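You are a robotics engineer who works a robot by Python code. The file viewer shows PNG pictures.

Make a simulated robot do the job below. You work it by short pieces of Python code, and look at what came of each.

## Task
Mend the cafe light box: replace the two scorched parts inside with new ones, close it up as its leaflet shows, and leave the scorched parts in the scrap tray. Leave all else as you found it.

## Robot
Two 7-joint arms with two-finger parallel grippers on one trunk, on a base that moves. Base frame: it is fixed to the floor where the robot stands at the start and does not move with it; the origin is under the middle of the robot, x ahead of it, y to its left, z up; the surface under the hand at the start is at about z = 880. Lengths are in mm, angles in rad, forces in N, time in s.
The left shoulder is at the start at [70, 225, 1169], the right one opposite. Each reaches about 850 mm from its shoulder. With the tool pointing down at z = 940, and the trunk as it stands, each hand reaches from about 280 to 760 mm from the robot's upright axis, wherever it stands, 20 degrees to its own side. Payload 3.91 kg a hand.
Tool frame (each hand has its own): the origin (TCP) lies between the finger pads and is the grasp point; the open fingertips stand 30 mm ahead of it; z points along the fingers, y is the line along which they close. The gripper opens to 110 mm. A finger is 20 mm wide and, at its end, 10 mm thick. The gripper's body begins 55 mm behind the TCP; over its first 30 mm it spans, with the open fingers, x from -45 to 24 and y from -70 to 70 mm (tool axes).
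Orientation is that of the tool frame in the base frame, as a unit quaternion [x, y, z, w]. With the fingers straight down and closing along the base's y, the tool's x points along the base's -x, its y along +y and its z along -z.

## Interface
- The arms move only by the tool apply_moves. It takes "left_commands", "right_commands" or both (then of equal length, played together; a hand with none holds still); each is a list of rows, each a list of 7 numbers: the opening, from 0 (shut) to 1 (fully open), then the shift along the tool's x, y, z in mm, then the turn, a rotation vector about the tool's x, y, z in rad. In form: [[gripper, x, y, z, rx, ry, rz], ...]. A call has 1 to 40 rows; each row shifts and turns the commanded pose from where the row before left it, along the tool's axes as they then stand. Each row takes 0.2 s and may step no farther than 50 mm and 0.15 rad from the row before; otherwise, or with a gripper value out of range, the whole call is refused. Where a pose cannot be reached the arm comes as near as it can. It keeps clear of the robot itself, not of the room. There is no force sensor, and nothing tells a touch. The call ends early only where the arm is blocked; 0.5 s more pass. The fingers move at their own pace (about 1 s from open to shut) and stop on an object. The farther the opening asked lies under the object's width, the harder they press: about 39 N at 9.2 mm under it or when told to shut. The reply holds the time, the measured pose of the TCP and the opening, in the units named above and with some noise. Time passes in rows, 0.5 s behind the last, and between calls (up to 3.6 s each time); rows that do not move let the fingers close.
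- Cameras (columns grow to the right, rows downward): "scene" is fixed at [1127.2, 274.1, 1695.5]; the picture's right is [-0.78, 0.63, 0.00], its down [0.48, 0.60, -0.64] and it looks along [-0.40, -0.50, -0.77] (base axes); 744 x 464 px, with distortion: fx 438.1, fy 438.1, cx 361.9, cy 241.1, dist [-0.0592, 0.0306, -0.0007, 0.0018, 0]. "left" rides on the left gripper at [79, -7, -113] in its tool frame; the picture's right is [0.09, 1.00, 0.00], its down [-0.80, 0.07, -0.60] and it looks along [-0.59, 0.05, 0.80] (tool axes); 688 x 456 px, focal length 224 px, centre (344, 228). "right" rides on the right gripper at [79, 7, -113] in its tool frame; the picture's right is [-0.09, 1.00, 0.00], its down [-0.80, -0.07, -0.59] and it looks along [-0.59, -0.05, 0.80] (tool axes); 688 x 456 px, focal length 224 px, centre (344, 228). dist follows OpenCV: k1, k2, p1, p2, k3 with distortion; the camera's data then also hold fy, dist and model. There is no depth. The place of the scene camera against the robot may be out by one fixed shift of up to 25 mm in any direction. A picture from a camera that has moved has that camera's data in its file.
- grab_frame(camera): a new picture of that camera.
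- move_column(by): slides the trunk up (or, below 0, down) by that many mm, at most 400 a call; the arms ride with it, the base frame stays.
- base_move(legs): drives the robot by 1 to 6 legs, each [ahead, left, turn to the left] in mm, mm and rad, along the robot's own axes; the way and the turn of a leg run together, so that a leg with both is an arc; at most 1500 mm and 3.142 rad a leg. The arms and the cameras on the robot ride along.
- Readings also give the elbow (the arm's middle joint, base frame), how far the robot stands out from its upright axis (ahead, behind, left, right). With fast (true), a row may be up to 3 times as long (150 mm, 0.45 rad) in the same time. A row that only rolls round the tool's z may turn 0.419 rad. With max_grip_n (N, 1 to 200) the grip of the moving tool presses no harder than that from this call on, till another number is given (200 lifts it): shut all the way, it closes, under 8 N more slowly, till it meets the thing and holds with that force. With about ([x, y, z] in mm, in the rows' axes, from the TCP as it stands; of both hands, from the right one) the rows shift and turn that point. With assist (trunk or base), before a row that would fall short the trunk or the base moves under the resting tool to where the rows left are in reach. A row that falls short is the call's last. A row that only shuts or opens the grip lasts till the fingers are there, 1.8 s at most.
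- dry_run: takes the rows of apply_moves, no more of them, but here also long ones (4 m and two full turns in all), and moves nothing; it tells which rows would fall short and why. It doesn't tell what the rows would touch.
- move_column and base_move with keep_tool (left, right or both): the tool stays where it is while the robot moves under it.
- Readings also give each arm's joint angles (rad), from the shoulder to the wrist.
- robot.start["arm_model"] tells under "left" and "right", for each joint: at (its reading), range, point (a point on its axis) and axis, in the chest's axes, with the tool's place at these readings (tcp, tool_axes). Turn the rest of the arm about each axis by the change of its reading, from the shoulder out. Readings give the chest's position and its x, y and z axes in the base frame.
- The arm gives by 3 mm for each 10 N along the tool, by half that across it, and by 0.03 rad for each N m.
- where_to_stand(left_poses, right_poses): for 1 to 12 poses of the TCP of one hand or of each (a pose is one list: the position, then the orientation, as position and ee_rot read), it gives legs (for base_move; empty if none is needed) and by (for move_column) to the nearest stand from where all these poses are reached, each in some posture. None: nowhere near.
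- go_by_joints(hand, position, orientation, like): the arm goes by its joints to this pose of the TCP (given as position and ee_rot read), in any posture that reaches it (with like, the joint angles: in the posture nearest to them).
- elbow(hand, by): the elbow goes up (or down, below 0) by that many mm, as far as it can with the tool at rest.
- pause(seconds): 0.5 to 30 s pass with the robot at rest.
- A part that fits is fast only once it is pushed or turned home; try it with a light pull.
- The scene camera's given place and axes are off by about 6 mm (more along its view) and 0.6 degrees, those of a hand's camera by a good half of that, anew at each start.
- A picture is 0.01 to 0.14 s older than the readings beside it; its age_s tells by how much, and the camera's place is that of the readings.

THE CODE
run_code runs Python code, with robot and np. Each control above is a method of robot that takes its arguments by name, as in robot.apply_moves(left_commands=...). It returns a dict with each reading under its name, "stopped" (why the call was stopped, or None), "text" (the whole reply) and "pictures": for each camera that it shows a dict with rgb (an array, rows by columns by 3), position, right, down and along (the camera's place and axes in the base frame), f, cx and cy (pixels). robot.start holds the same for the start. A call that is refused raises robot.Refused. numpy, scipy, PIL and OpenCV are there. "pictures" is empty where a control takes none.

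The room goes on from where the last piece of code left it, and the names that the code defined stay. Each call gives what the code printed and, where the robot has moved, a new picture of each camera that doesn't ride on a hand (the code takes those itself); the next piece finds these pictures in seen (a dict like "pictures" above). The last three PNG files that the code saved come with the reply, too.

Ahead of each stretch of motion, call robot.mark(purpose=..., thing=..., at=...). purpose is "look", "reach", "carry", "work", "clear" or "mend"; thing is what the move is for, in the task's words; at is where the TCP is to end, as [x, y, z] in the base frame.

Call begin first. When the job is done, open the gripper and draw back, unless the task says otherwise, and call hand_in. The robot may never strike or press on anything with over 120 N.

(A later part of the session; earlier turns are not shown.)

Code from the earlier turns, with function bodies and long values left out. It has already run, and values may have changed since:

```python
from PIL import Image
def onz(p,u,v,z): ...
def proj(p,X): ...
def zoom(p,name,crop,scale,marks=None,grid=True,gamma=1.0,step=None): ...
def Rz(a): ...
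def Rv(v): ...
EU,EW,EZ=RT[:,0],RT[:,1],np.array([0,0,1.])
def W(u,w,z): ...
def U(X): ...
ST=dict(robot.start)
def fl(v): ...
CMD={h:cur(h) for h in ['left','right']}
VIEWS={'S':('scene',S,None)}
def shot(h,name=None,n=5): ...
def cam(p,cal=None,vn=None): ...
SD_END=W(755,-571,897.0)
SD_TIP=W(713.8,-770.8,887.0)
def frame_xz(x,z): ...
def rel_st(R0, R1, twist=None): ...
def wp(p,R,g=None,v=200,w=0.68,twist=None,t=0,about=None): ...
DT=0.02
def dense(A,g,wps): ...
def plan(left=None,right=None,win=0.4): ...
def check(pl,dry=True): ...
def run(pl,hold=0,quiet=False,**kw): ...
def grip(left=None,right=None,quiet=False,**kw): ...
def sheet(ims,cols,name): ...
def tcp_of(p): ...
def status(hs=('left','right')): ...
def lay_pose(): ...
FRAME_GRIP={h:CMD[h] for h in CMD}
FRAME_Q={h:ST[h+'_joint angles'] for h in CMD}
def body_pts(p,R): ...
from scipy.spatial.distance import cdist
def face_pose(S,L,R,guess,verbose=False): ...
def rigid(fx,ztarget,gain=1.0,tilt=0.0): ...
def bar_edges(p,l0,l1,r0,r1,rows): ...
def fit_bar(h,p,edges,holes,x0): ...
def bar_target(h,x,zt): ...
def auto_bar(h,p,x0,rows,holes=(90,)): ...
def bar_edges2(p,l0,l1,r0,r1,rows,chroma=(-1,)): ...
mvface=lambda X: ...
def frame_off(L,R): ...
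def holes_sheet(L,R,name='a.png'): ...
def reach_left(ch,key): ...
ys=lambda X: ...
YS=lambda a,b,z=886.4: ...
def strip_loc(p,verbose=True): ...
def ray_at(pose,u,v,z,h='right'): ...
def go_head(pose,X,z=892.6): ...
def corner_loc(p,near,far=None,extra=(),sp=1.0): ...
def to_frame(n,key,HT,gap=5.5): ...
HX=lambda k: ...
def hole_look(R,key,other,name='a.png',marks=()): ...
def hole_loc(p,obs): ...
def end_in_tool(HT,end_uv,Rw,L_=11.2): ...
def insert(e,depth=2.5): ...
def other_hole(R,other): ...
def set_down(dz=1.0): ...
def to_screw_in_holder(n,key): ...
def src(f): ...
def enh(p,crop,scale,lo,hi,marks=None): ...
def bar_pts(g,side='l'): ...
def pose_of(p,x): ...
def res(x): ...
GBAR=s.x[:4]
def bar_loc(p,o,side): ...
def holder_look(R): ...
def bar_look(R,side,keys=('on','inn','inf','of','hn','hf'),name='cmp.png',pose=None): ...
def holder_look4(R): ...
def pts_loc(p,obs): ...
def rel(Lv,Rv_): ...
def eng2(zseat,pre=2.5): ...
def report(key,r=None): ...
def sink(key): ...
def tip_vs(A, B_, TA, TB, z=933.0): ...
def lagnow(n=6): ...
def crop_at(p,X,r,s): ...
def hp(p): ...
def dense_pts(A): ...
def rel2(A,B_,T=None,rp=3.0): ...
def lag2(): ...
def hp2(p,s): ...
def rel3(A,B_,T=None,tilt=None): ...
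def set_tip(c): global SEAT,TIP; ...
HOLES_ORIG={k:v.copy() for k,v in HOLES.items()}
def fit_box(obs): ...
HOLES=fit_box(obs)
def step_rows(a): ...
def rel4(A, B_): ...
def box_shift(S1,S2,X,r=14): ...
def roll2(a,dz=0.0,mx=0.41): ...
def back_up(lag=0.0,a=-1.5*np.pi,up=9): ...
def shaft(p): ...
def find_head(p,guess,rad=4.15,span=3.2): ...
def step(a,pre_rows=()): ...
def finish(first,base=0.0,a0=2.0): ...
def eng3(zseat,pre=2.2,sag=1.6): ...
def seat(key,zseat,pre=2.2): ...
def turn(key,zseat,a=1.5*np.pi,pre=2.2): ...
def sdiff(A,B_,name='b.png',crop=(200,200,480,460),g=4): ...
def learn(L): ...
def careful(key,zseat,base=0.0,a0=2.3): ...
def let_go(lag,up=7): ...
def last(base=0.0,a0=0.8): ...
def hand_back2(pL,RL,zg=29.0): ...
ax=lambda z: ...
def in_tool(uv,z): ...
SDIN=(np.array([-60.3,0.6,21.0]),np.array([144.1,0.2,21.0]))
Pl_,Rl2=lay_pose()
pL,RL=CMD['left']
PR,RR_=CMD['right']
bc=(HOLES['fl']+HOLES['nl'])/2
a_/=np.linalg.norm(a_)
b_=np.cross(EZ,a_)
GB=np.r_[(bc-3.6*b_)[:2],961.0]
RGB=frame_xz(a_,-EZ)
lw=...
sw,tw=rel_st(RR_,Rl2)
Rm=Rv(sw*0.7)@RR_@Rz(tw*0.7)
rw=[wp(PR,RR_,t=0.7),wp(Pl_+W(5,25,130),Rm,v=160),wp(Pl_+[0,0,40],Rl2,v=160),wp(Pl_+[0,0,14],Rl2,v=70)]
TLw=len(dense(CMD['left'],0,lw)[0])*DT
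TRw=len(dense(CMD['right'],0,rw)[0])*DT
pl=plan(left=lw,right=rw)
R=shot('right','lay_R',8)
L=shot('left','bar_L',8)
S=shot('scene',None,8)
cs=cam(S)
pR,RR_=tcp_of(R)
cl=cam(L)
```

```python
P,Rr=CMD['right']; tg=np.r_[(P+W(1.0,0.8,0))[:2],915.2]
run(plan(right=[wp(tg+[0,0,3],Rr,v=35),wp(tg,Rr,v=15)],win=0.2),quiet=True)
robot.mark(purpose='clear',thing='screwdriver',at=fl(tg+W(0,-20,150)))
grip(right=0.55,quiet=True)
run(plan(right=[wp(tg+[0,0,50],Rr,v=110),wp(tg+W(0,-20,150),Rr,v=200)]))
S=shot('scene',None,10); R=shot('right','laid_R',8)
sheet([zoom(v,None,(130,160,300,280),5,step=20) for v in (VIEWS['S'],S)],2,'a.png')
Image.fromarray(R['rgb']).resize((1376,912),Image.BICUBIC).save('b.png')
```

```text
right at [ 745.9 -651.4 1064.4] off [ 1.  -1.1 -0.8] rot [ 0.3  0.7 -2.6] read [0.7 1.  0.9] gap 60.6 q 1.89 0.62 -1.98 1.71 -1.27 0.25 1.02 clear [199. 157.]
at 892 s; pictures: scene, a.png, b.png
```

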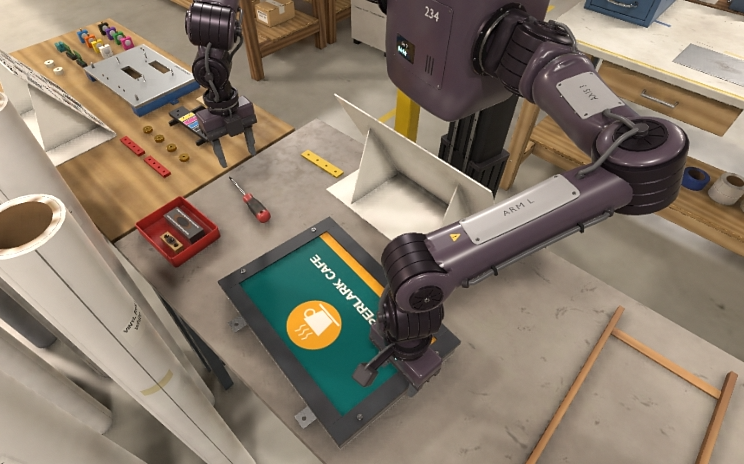

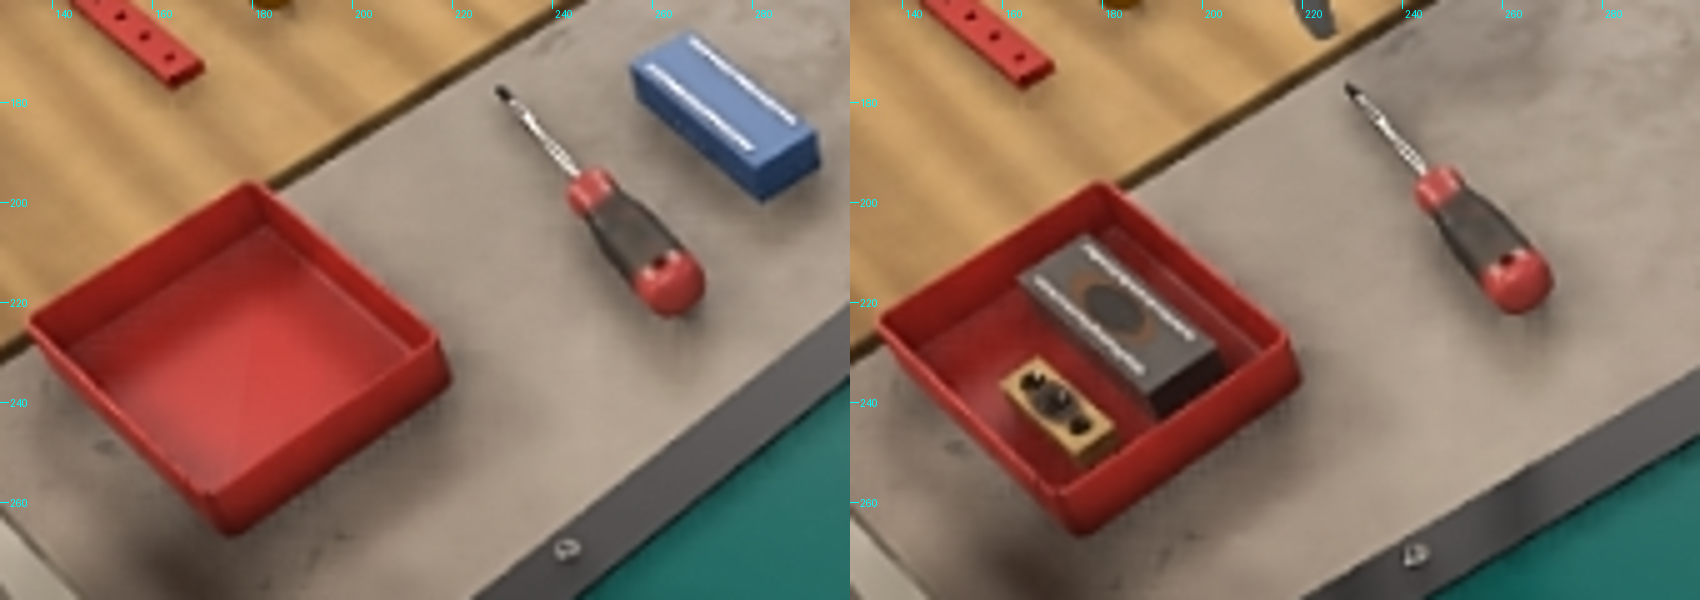

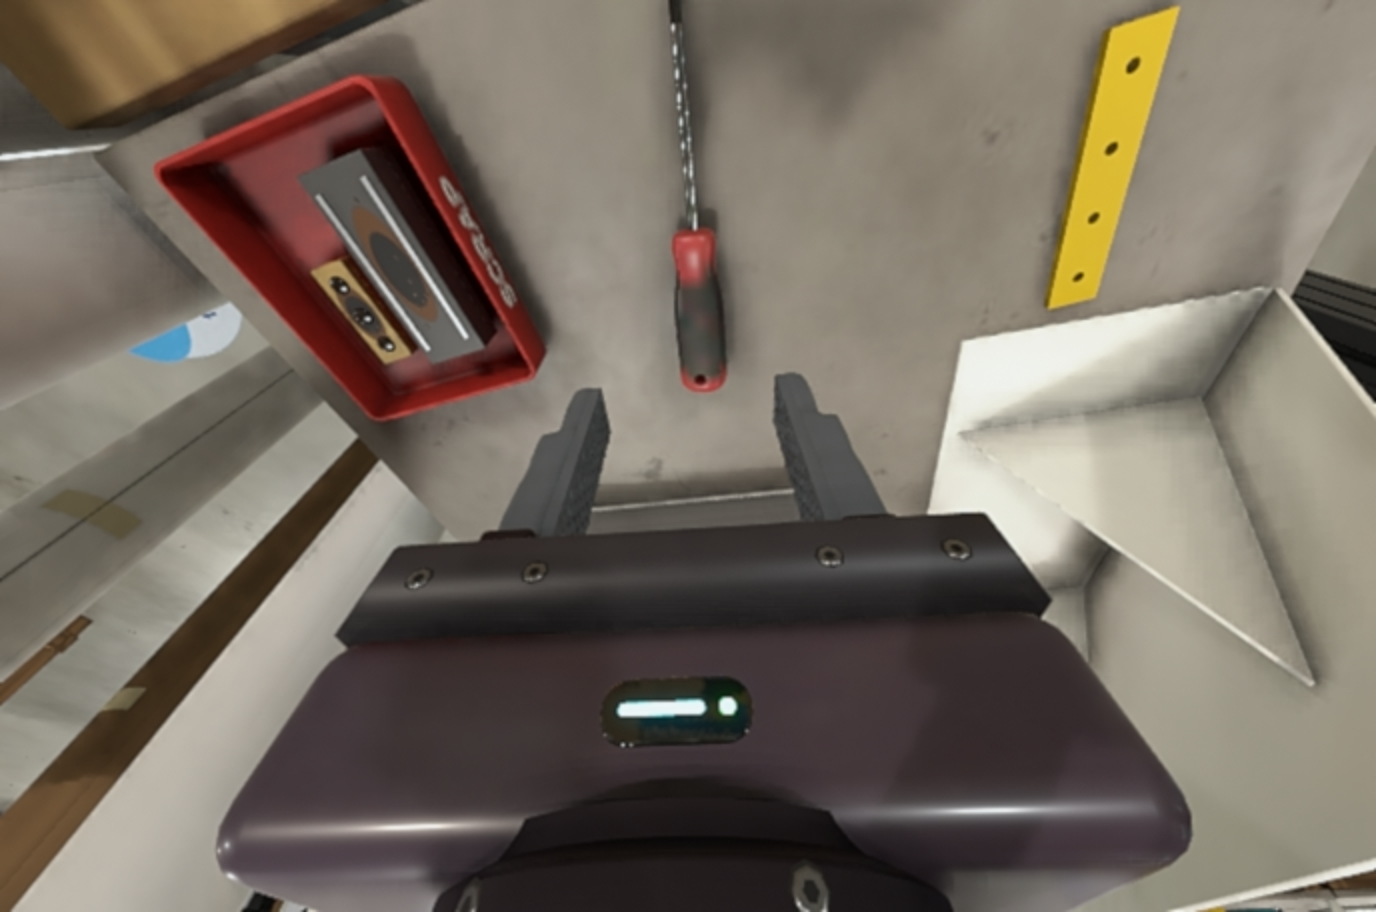

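```python
P,RL=CMD['left']; tg=np.r_[(P-0.9*b_)[:2],961.8]
robot.mark(purpose='mend',thing='cafe light box',at=fl(tg))
run(plan(left=[wp(tg+[0,0,8],RL,v=70,g=0.45),wp(tg,RL,v=25)],win=0.2),quiet=True)
grip(left=0)
L=shot('left','bar_L2',6)
Image.fromarray(L['rgb']).resize((1032,684),Image.BICUBIC).save('b.png')
# the arc that takes the box back
P,RL=CMD['left']; ang=np.radians(9.85); c1=np.mean([v for v in HOLES.values()],0); c0=np.mean([v for v in HOLES_ORIG.values()],0)
Rz_=Rz(ang); piv=np.r_[np.linalg.solve((np.eye(3)-Rz_)[:2,:2],(c0-Rz_@c1)[:2]),0]; print('pivot',U(piv))
ws=[wp(piv+Rz(ang*t)@(P-piv),Rz(ang*t)@RL,v=45) for t in (0.25,0.5,0.75,1.0)]
pl=plan(left=ws,win=0.5); check(pl); print(U(ws[-1]['p']))
```

```text
left at [877.5 -77.  961.7] off [ 0.7  0.4 -0.1] rot [ 4.9 -5.9  3. ] read [2.  0.1 0.3] gap 31.5 q 1.76 1.14 -2.15 1.52 -1.17 0.09 -1.09 clear [135. 253.]
pivot [ 919. -489.    0.]
left n=11 err [0. 0.] minclear [135.1 195.6]  1.78  1.32 -2.14  1.82 -1.21 -0.04 -0.81 elbow [ 604.   82. 1329.] clear arm 141 hand 196
every row is in reach
[807.  -90.7 961.8]
at 894 s; pictures: scene, b.png
```

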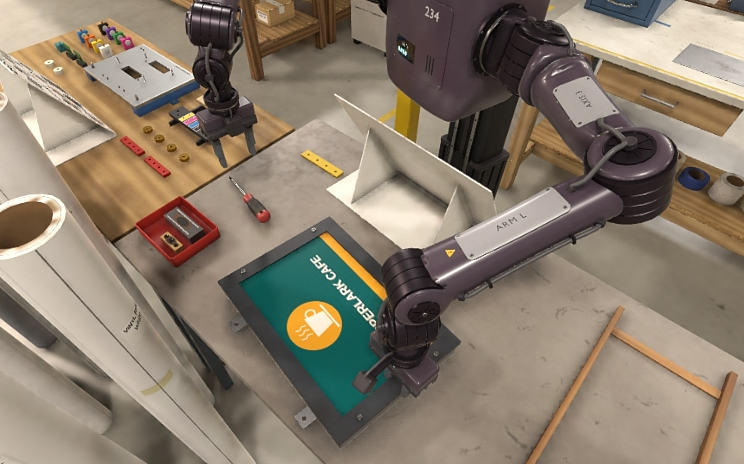

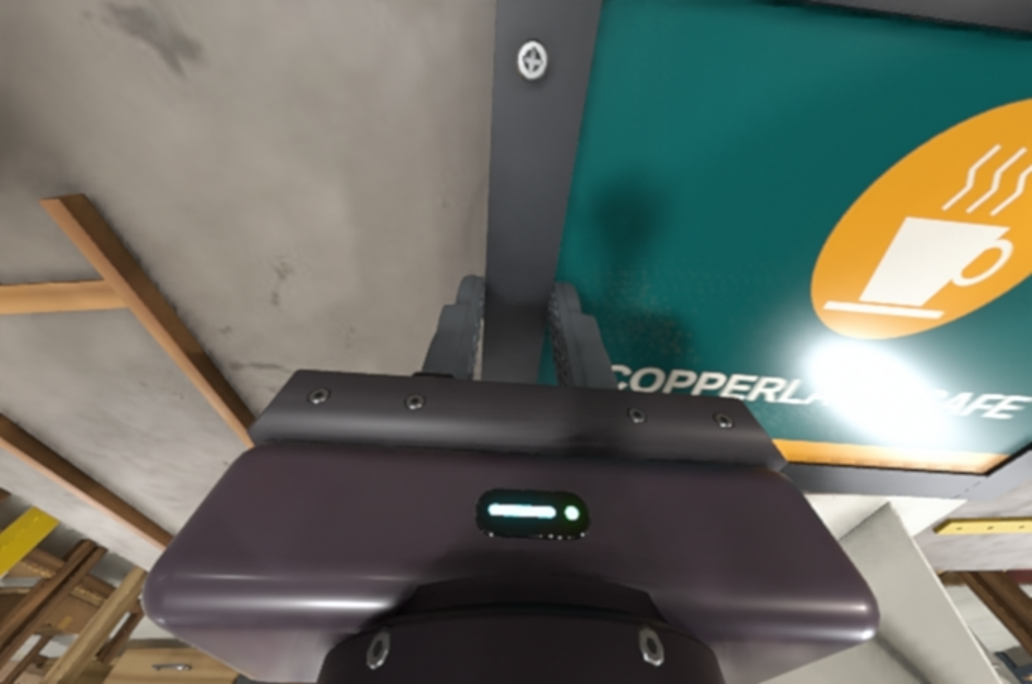

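```python
robot.mark(purpose='mend',thing='cafe light box',at=fl(ws[-1]['p']))
run(pl)
S=shot('scene','slid',12)
sheet([zoom(v,None,(200,190,480,440),3,step=20) for v in (VIEWS['S'],S)],2,'a.png')
sdiff(VIEWS['S'],S,g=1.5)
```

```text
left at [814.5 -88.6 960.6] off [ 7.4  2.1 -1.2] rot [  3.7 -22.1  -8.1] read [0.4 0.3 1. ] gap 31.8 q 1.77 1.33 -2.11 1.82 -1.21 -0.06 -0.83 clear [138. 201.]
at 897 s; pictures: scene, a.png, b.png
```

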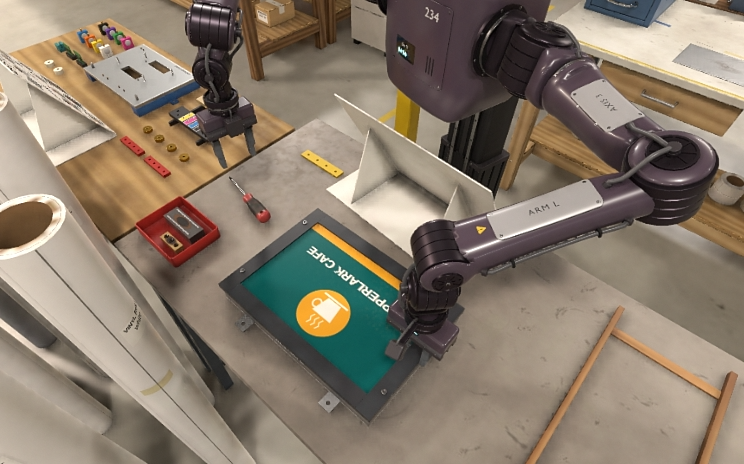

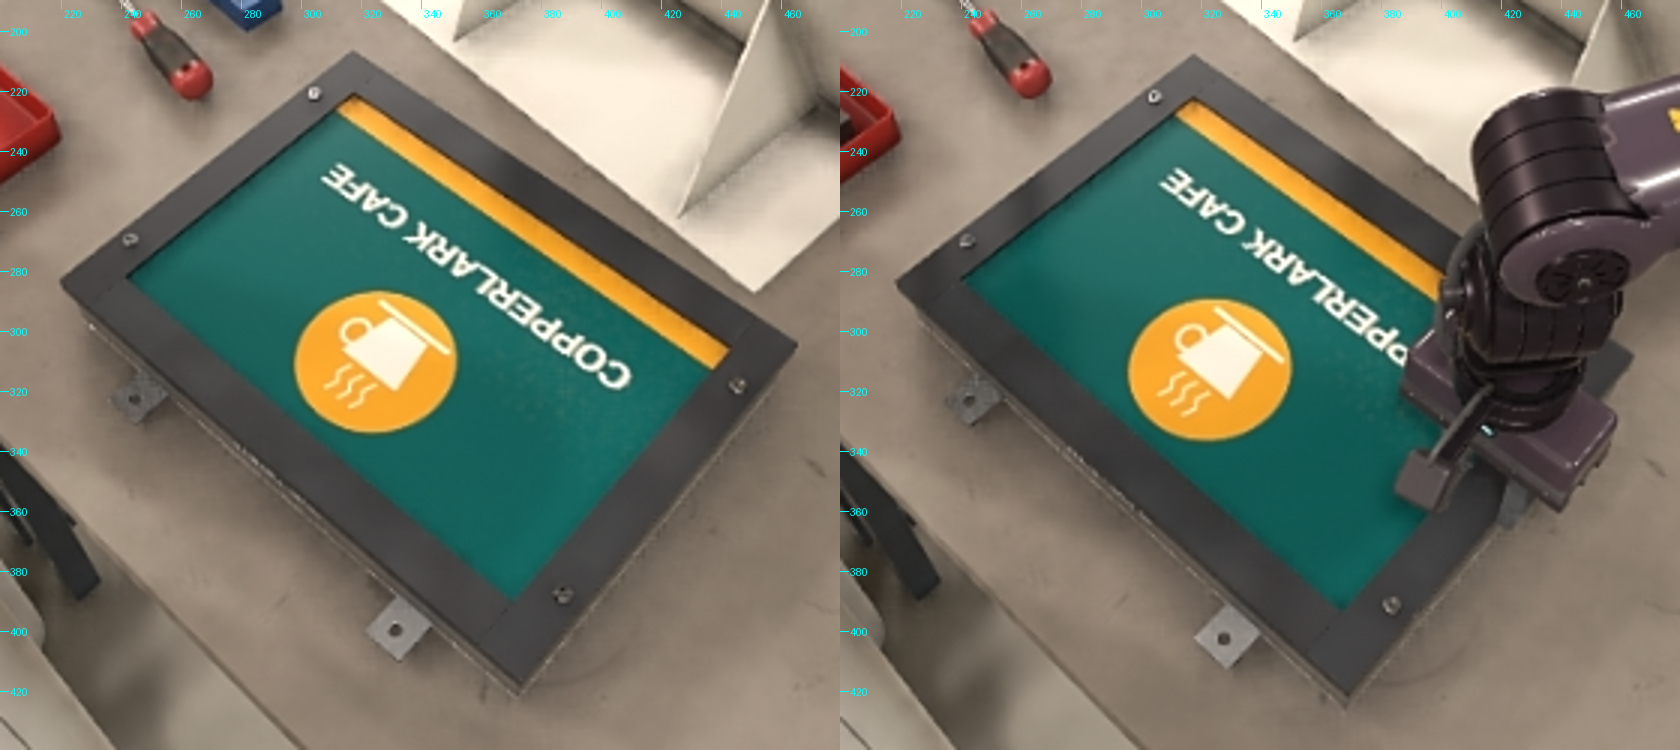

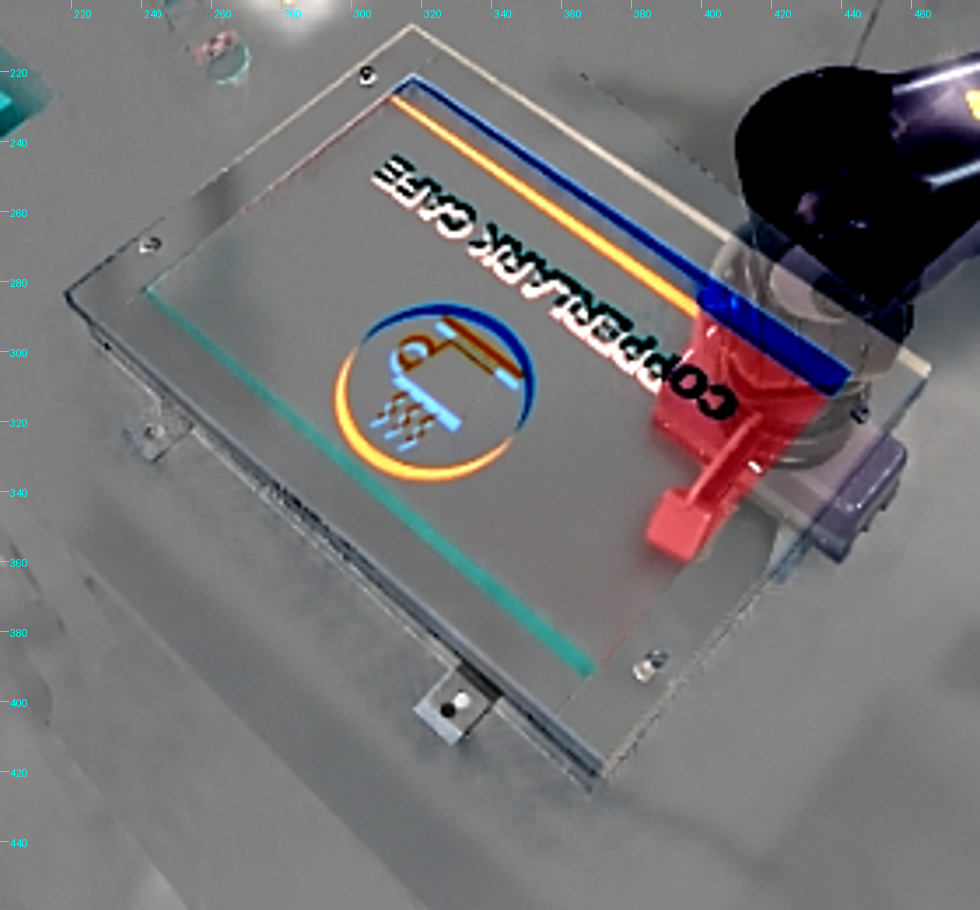

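```python
P,RL=CMD['left']; P1=P+W(6.0,1.6,0); end=np.r_[(P1+W(0,130,0))[:2],1100]
robot.mark(purpose='clear',thing='cafe light box',at=fl(end))
run(plan(left=[wp(P1,RL,v=20),wp(P1,RL,g=0.45,t=0.7)],win=0.1),quiet=True)
print(ST['left_finger_gap']); assert ST['left_finger_gap']>42
pl=plan(left=[wp(P1+[0,0,45],RL,v=110),wp(end,RL,v=200,g=0.6)]); check(pl); run(pl)
S=shot('scene','final_S',16); L=shot('left','final_L',12); R=shot('right','final_R',8)
sheet([Image.fromarray(VIEWS['S']['rgb']),Image.fromarray(S['rgb'])],2,'a.png')
sheet([zoom(v,None,(200,190,480,440),3,step=20) for v in (VIEWS['S'],S)],2,'b.png')
Image.fromarray(L['rgb']).resize((1376,912),Image.BICUBIC).save('c.png')
```

```text
49.7
left n=8 err [46.  0.] minclear [140.5 192.8]  2.47  1.39 -2.57  1.54 -1.47  0.15 -1.21 elbow [ 570.   98. 1363.] clear arm 155 hand 243
left hand would fall short: row 6, 7, 8 (row 6: joint 3, 5 at its end (1 is at the shoulder); short by 32.0 mm and 0.0 rad; another posture of the arm reaches the last pose; with assist the robot looks for a place from which the rows are in reach)
left at [ 814.7  -17.6 1055. ] off [  1.7 -58.4 -45. ] rot [-1.1 -6.3  0.6] read [1.7 0.3 2.5] gap 65.3 q 2.37 1.47 -2.44 1.76 -1.49 0.06 -1.02 clear [154. 200.]
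at 900 s; pictures: scene, a.png, b.png, c.png
```

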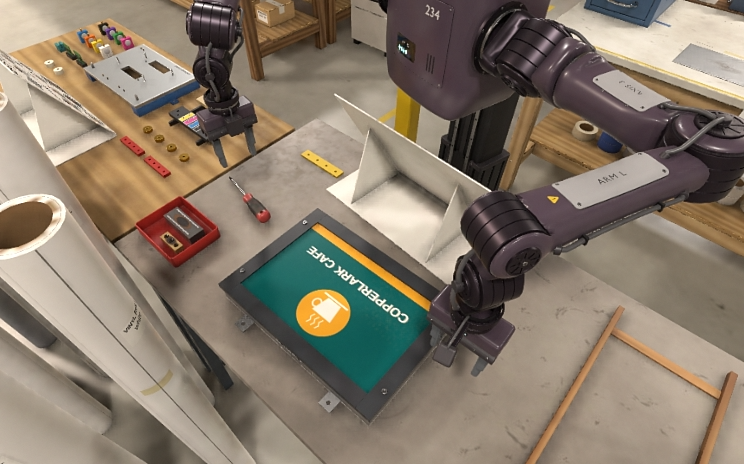

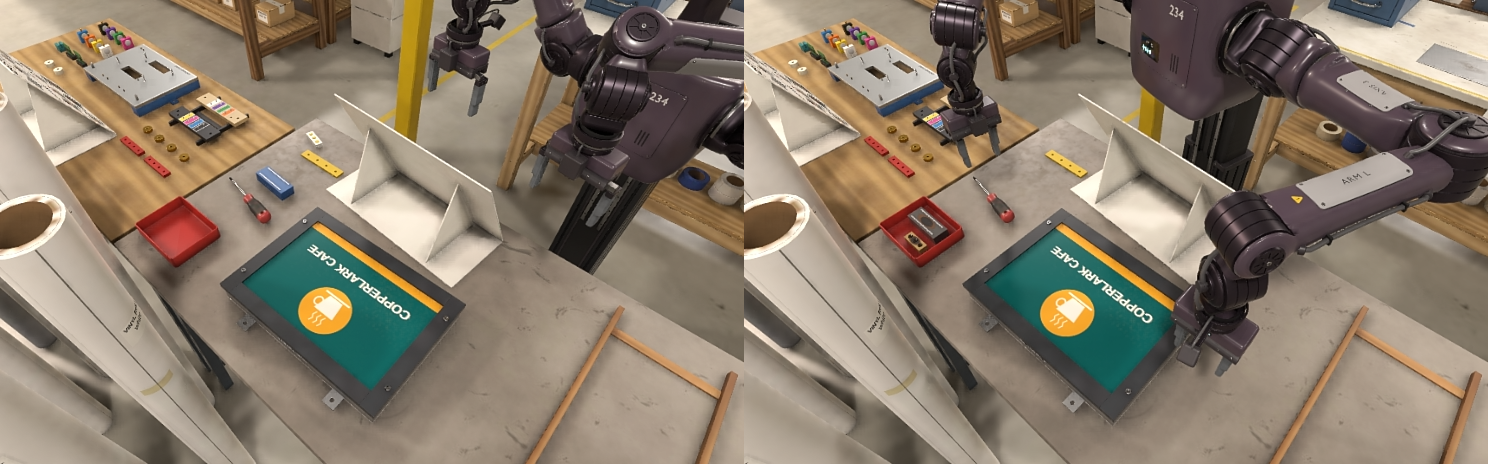

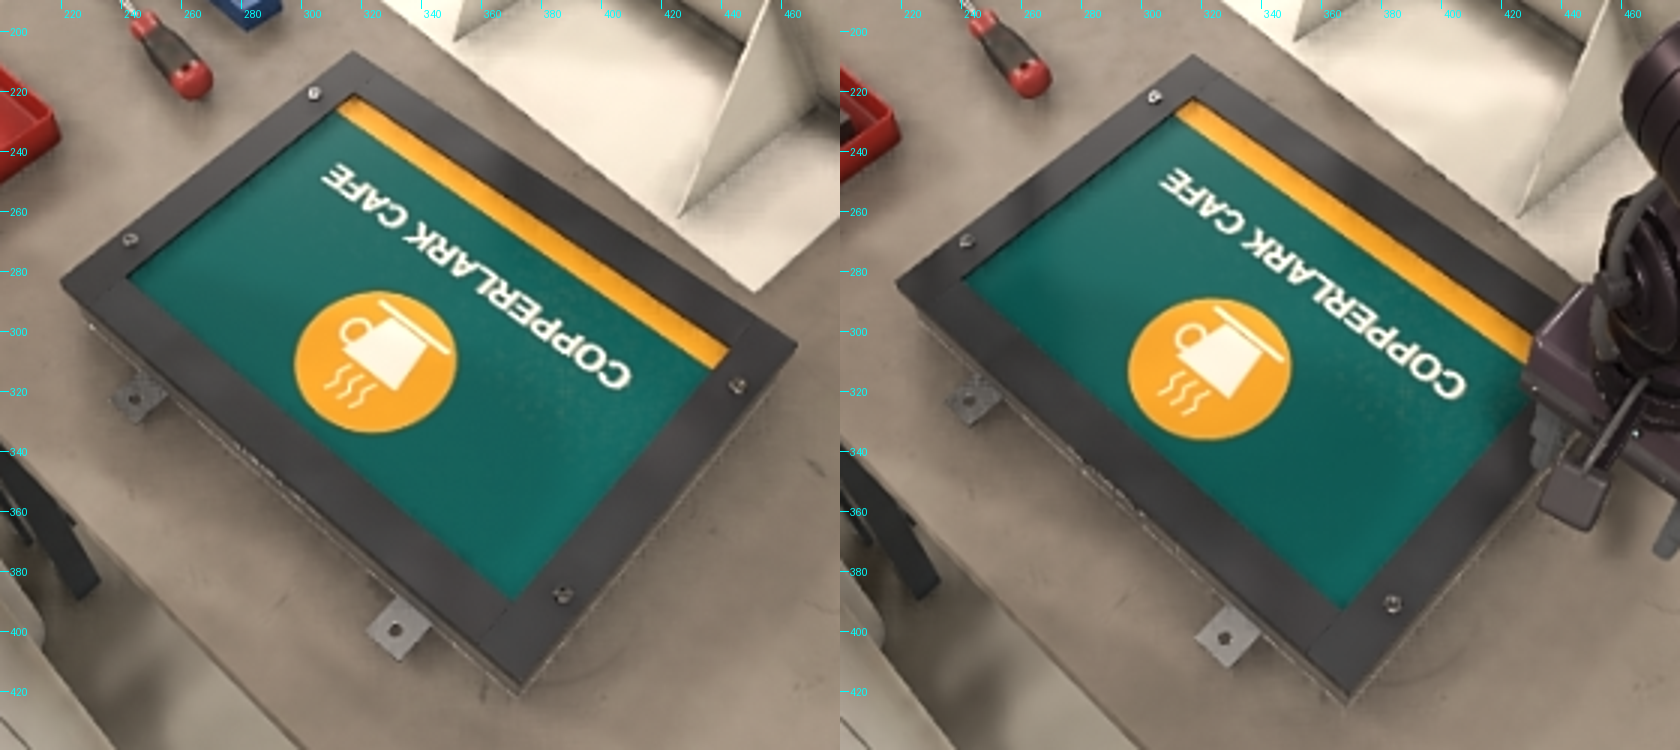

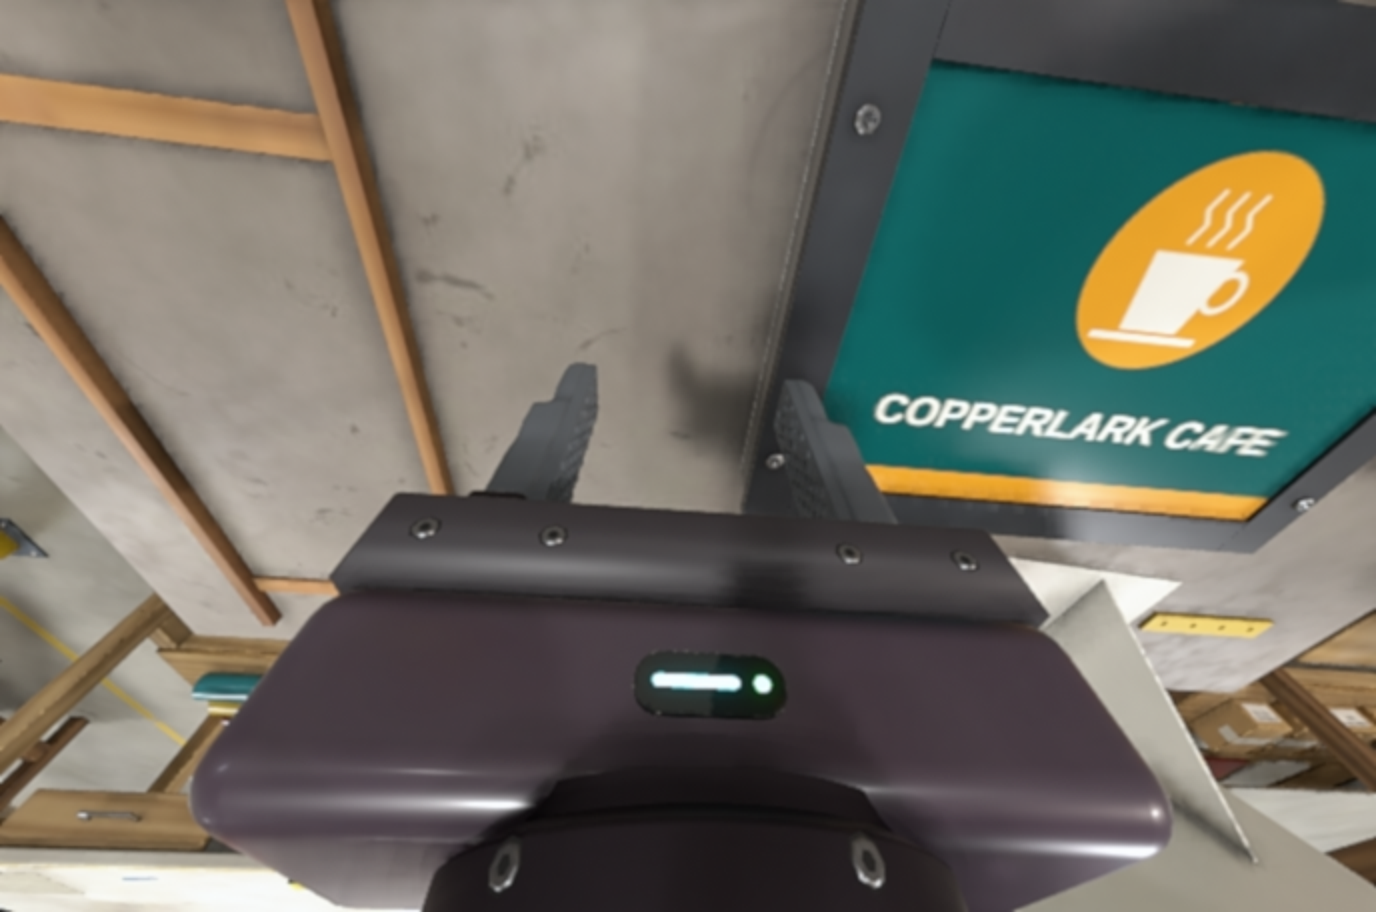

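```python
L=shot('left','final_L',24); S=shot('scene','final_S',24)
sheet([zoom(L,None,(u-14,v-14,u+14,v+14),14,gamma=0.75,step=5) for u,v in ((433,59),(387,230),(652,252))],3,'a.png')
sdiff(VIEWS['S'],S,'b.png',crop=(0,0,744,464),g=1.5) if False else None
d=np.clip(128+1.5*(S['rgb'].astype(float)-VIEWS['S']['rgb'].astype(float)),0,255).astype(np.uint8); Image.fromarray(d).resize((1488,928),Image.BICUBIC).save('b.png')
cs=cam(S); c0=cam(VIEWS['S'])
for k,a,b in (('nr',(304.3,220.7),(304.3,221.8)),('fr',(242.8,269.3),(241.9,269.8)),('fl',(387.2,387.8),(384.0,390.8))): print(k,U(onz(cs,*b,939)-onz(c0,*a,939)).round(1))
status()
```

```text
nr [2.3 2.4 0. ]
fr [ 2.1 -0.4 -0. ]
fl [ 7.7 -0.8  0. ]
left at [ 814.7  -17.6 1055. ] off [  1.7 -58.4 -45. ] rot [-1.1 -6.3  0.6] read [1.7 0.3 2.5] gap 65.3 q 2.37 1.47 -2.44 1.76 -1.49 0.06 -1.02 clear [154. 200.]
right at [ 744.1 -650.7 1065. ] off [-0.8 -0.4 -0.2] rot [-0.1  1.8 -3.2] read [ 1.1 -1.3  0. ] gap 60.6 q 1.89 0.62 -1.99 1.71 -1.26 0.25 1.02 clear [198. 156.]
at 900 s; pictures: a.png, b.png
```

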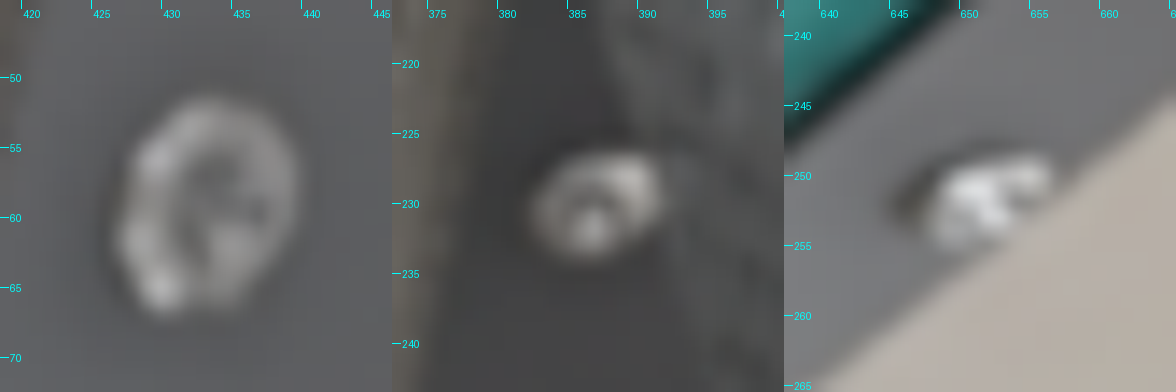

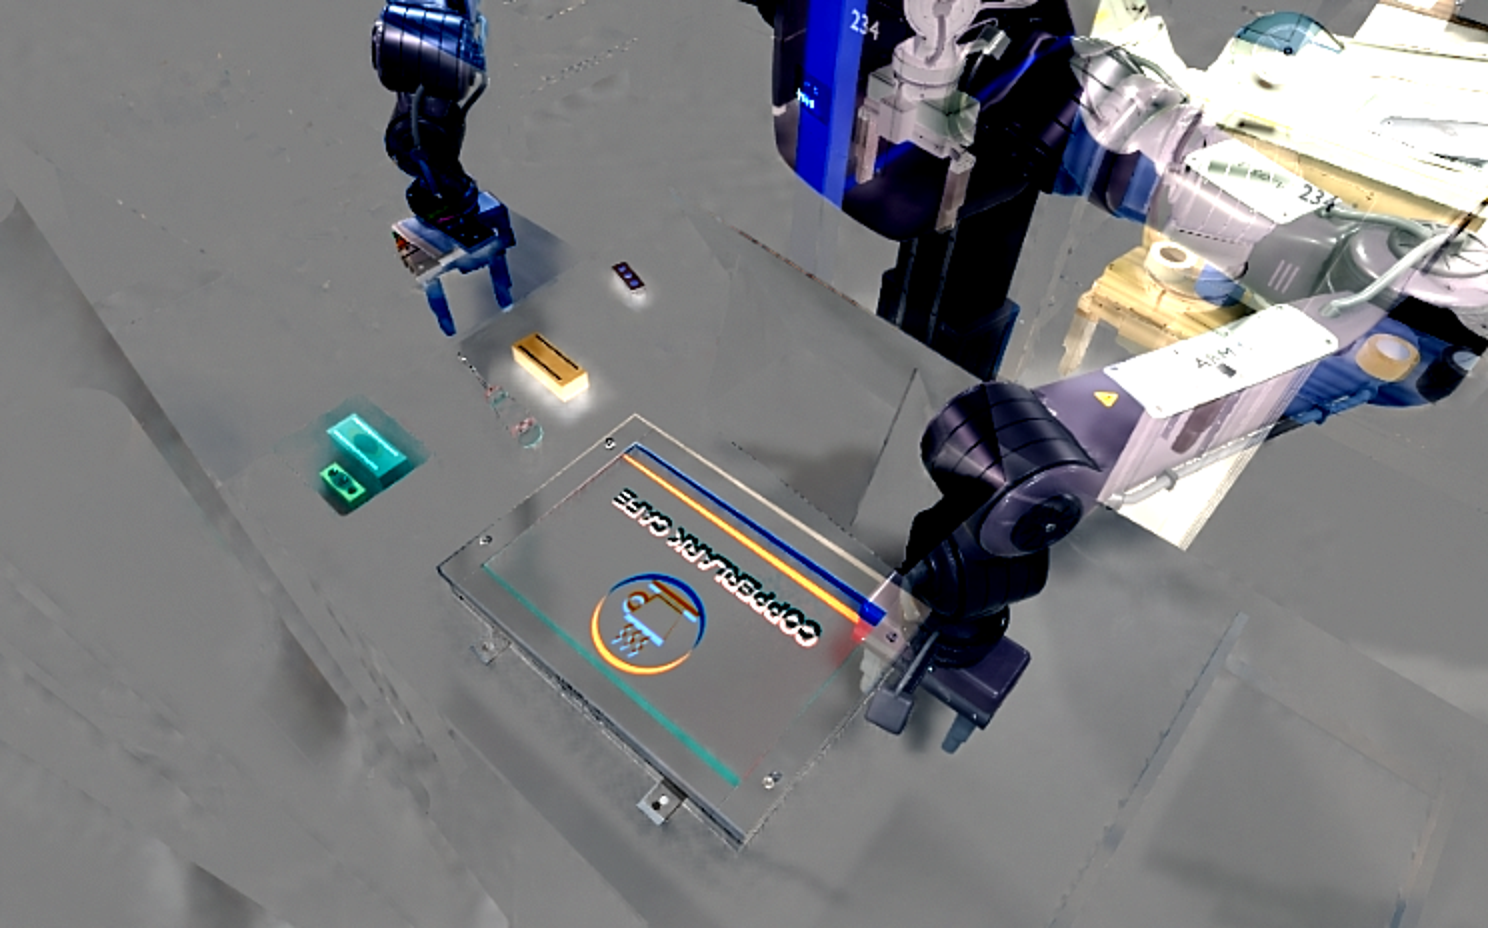

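Request:
hand_in()

```text
Handed in.
```

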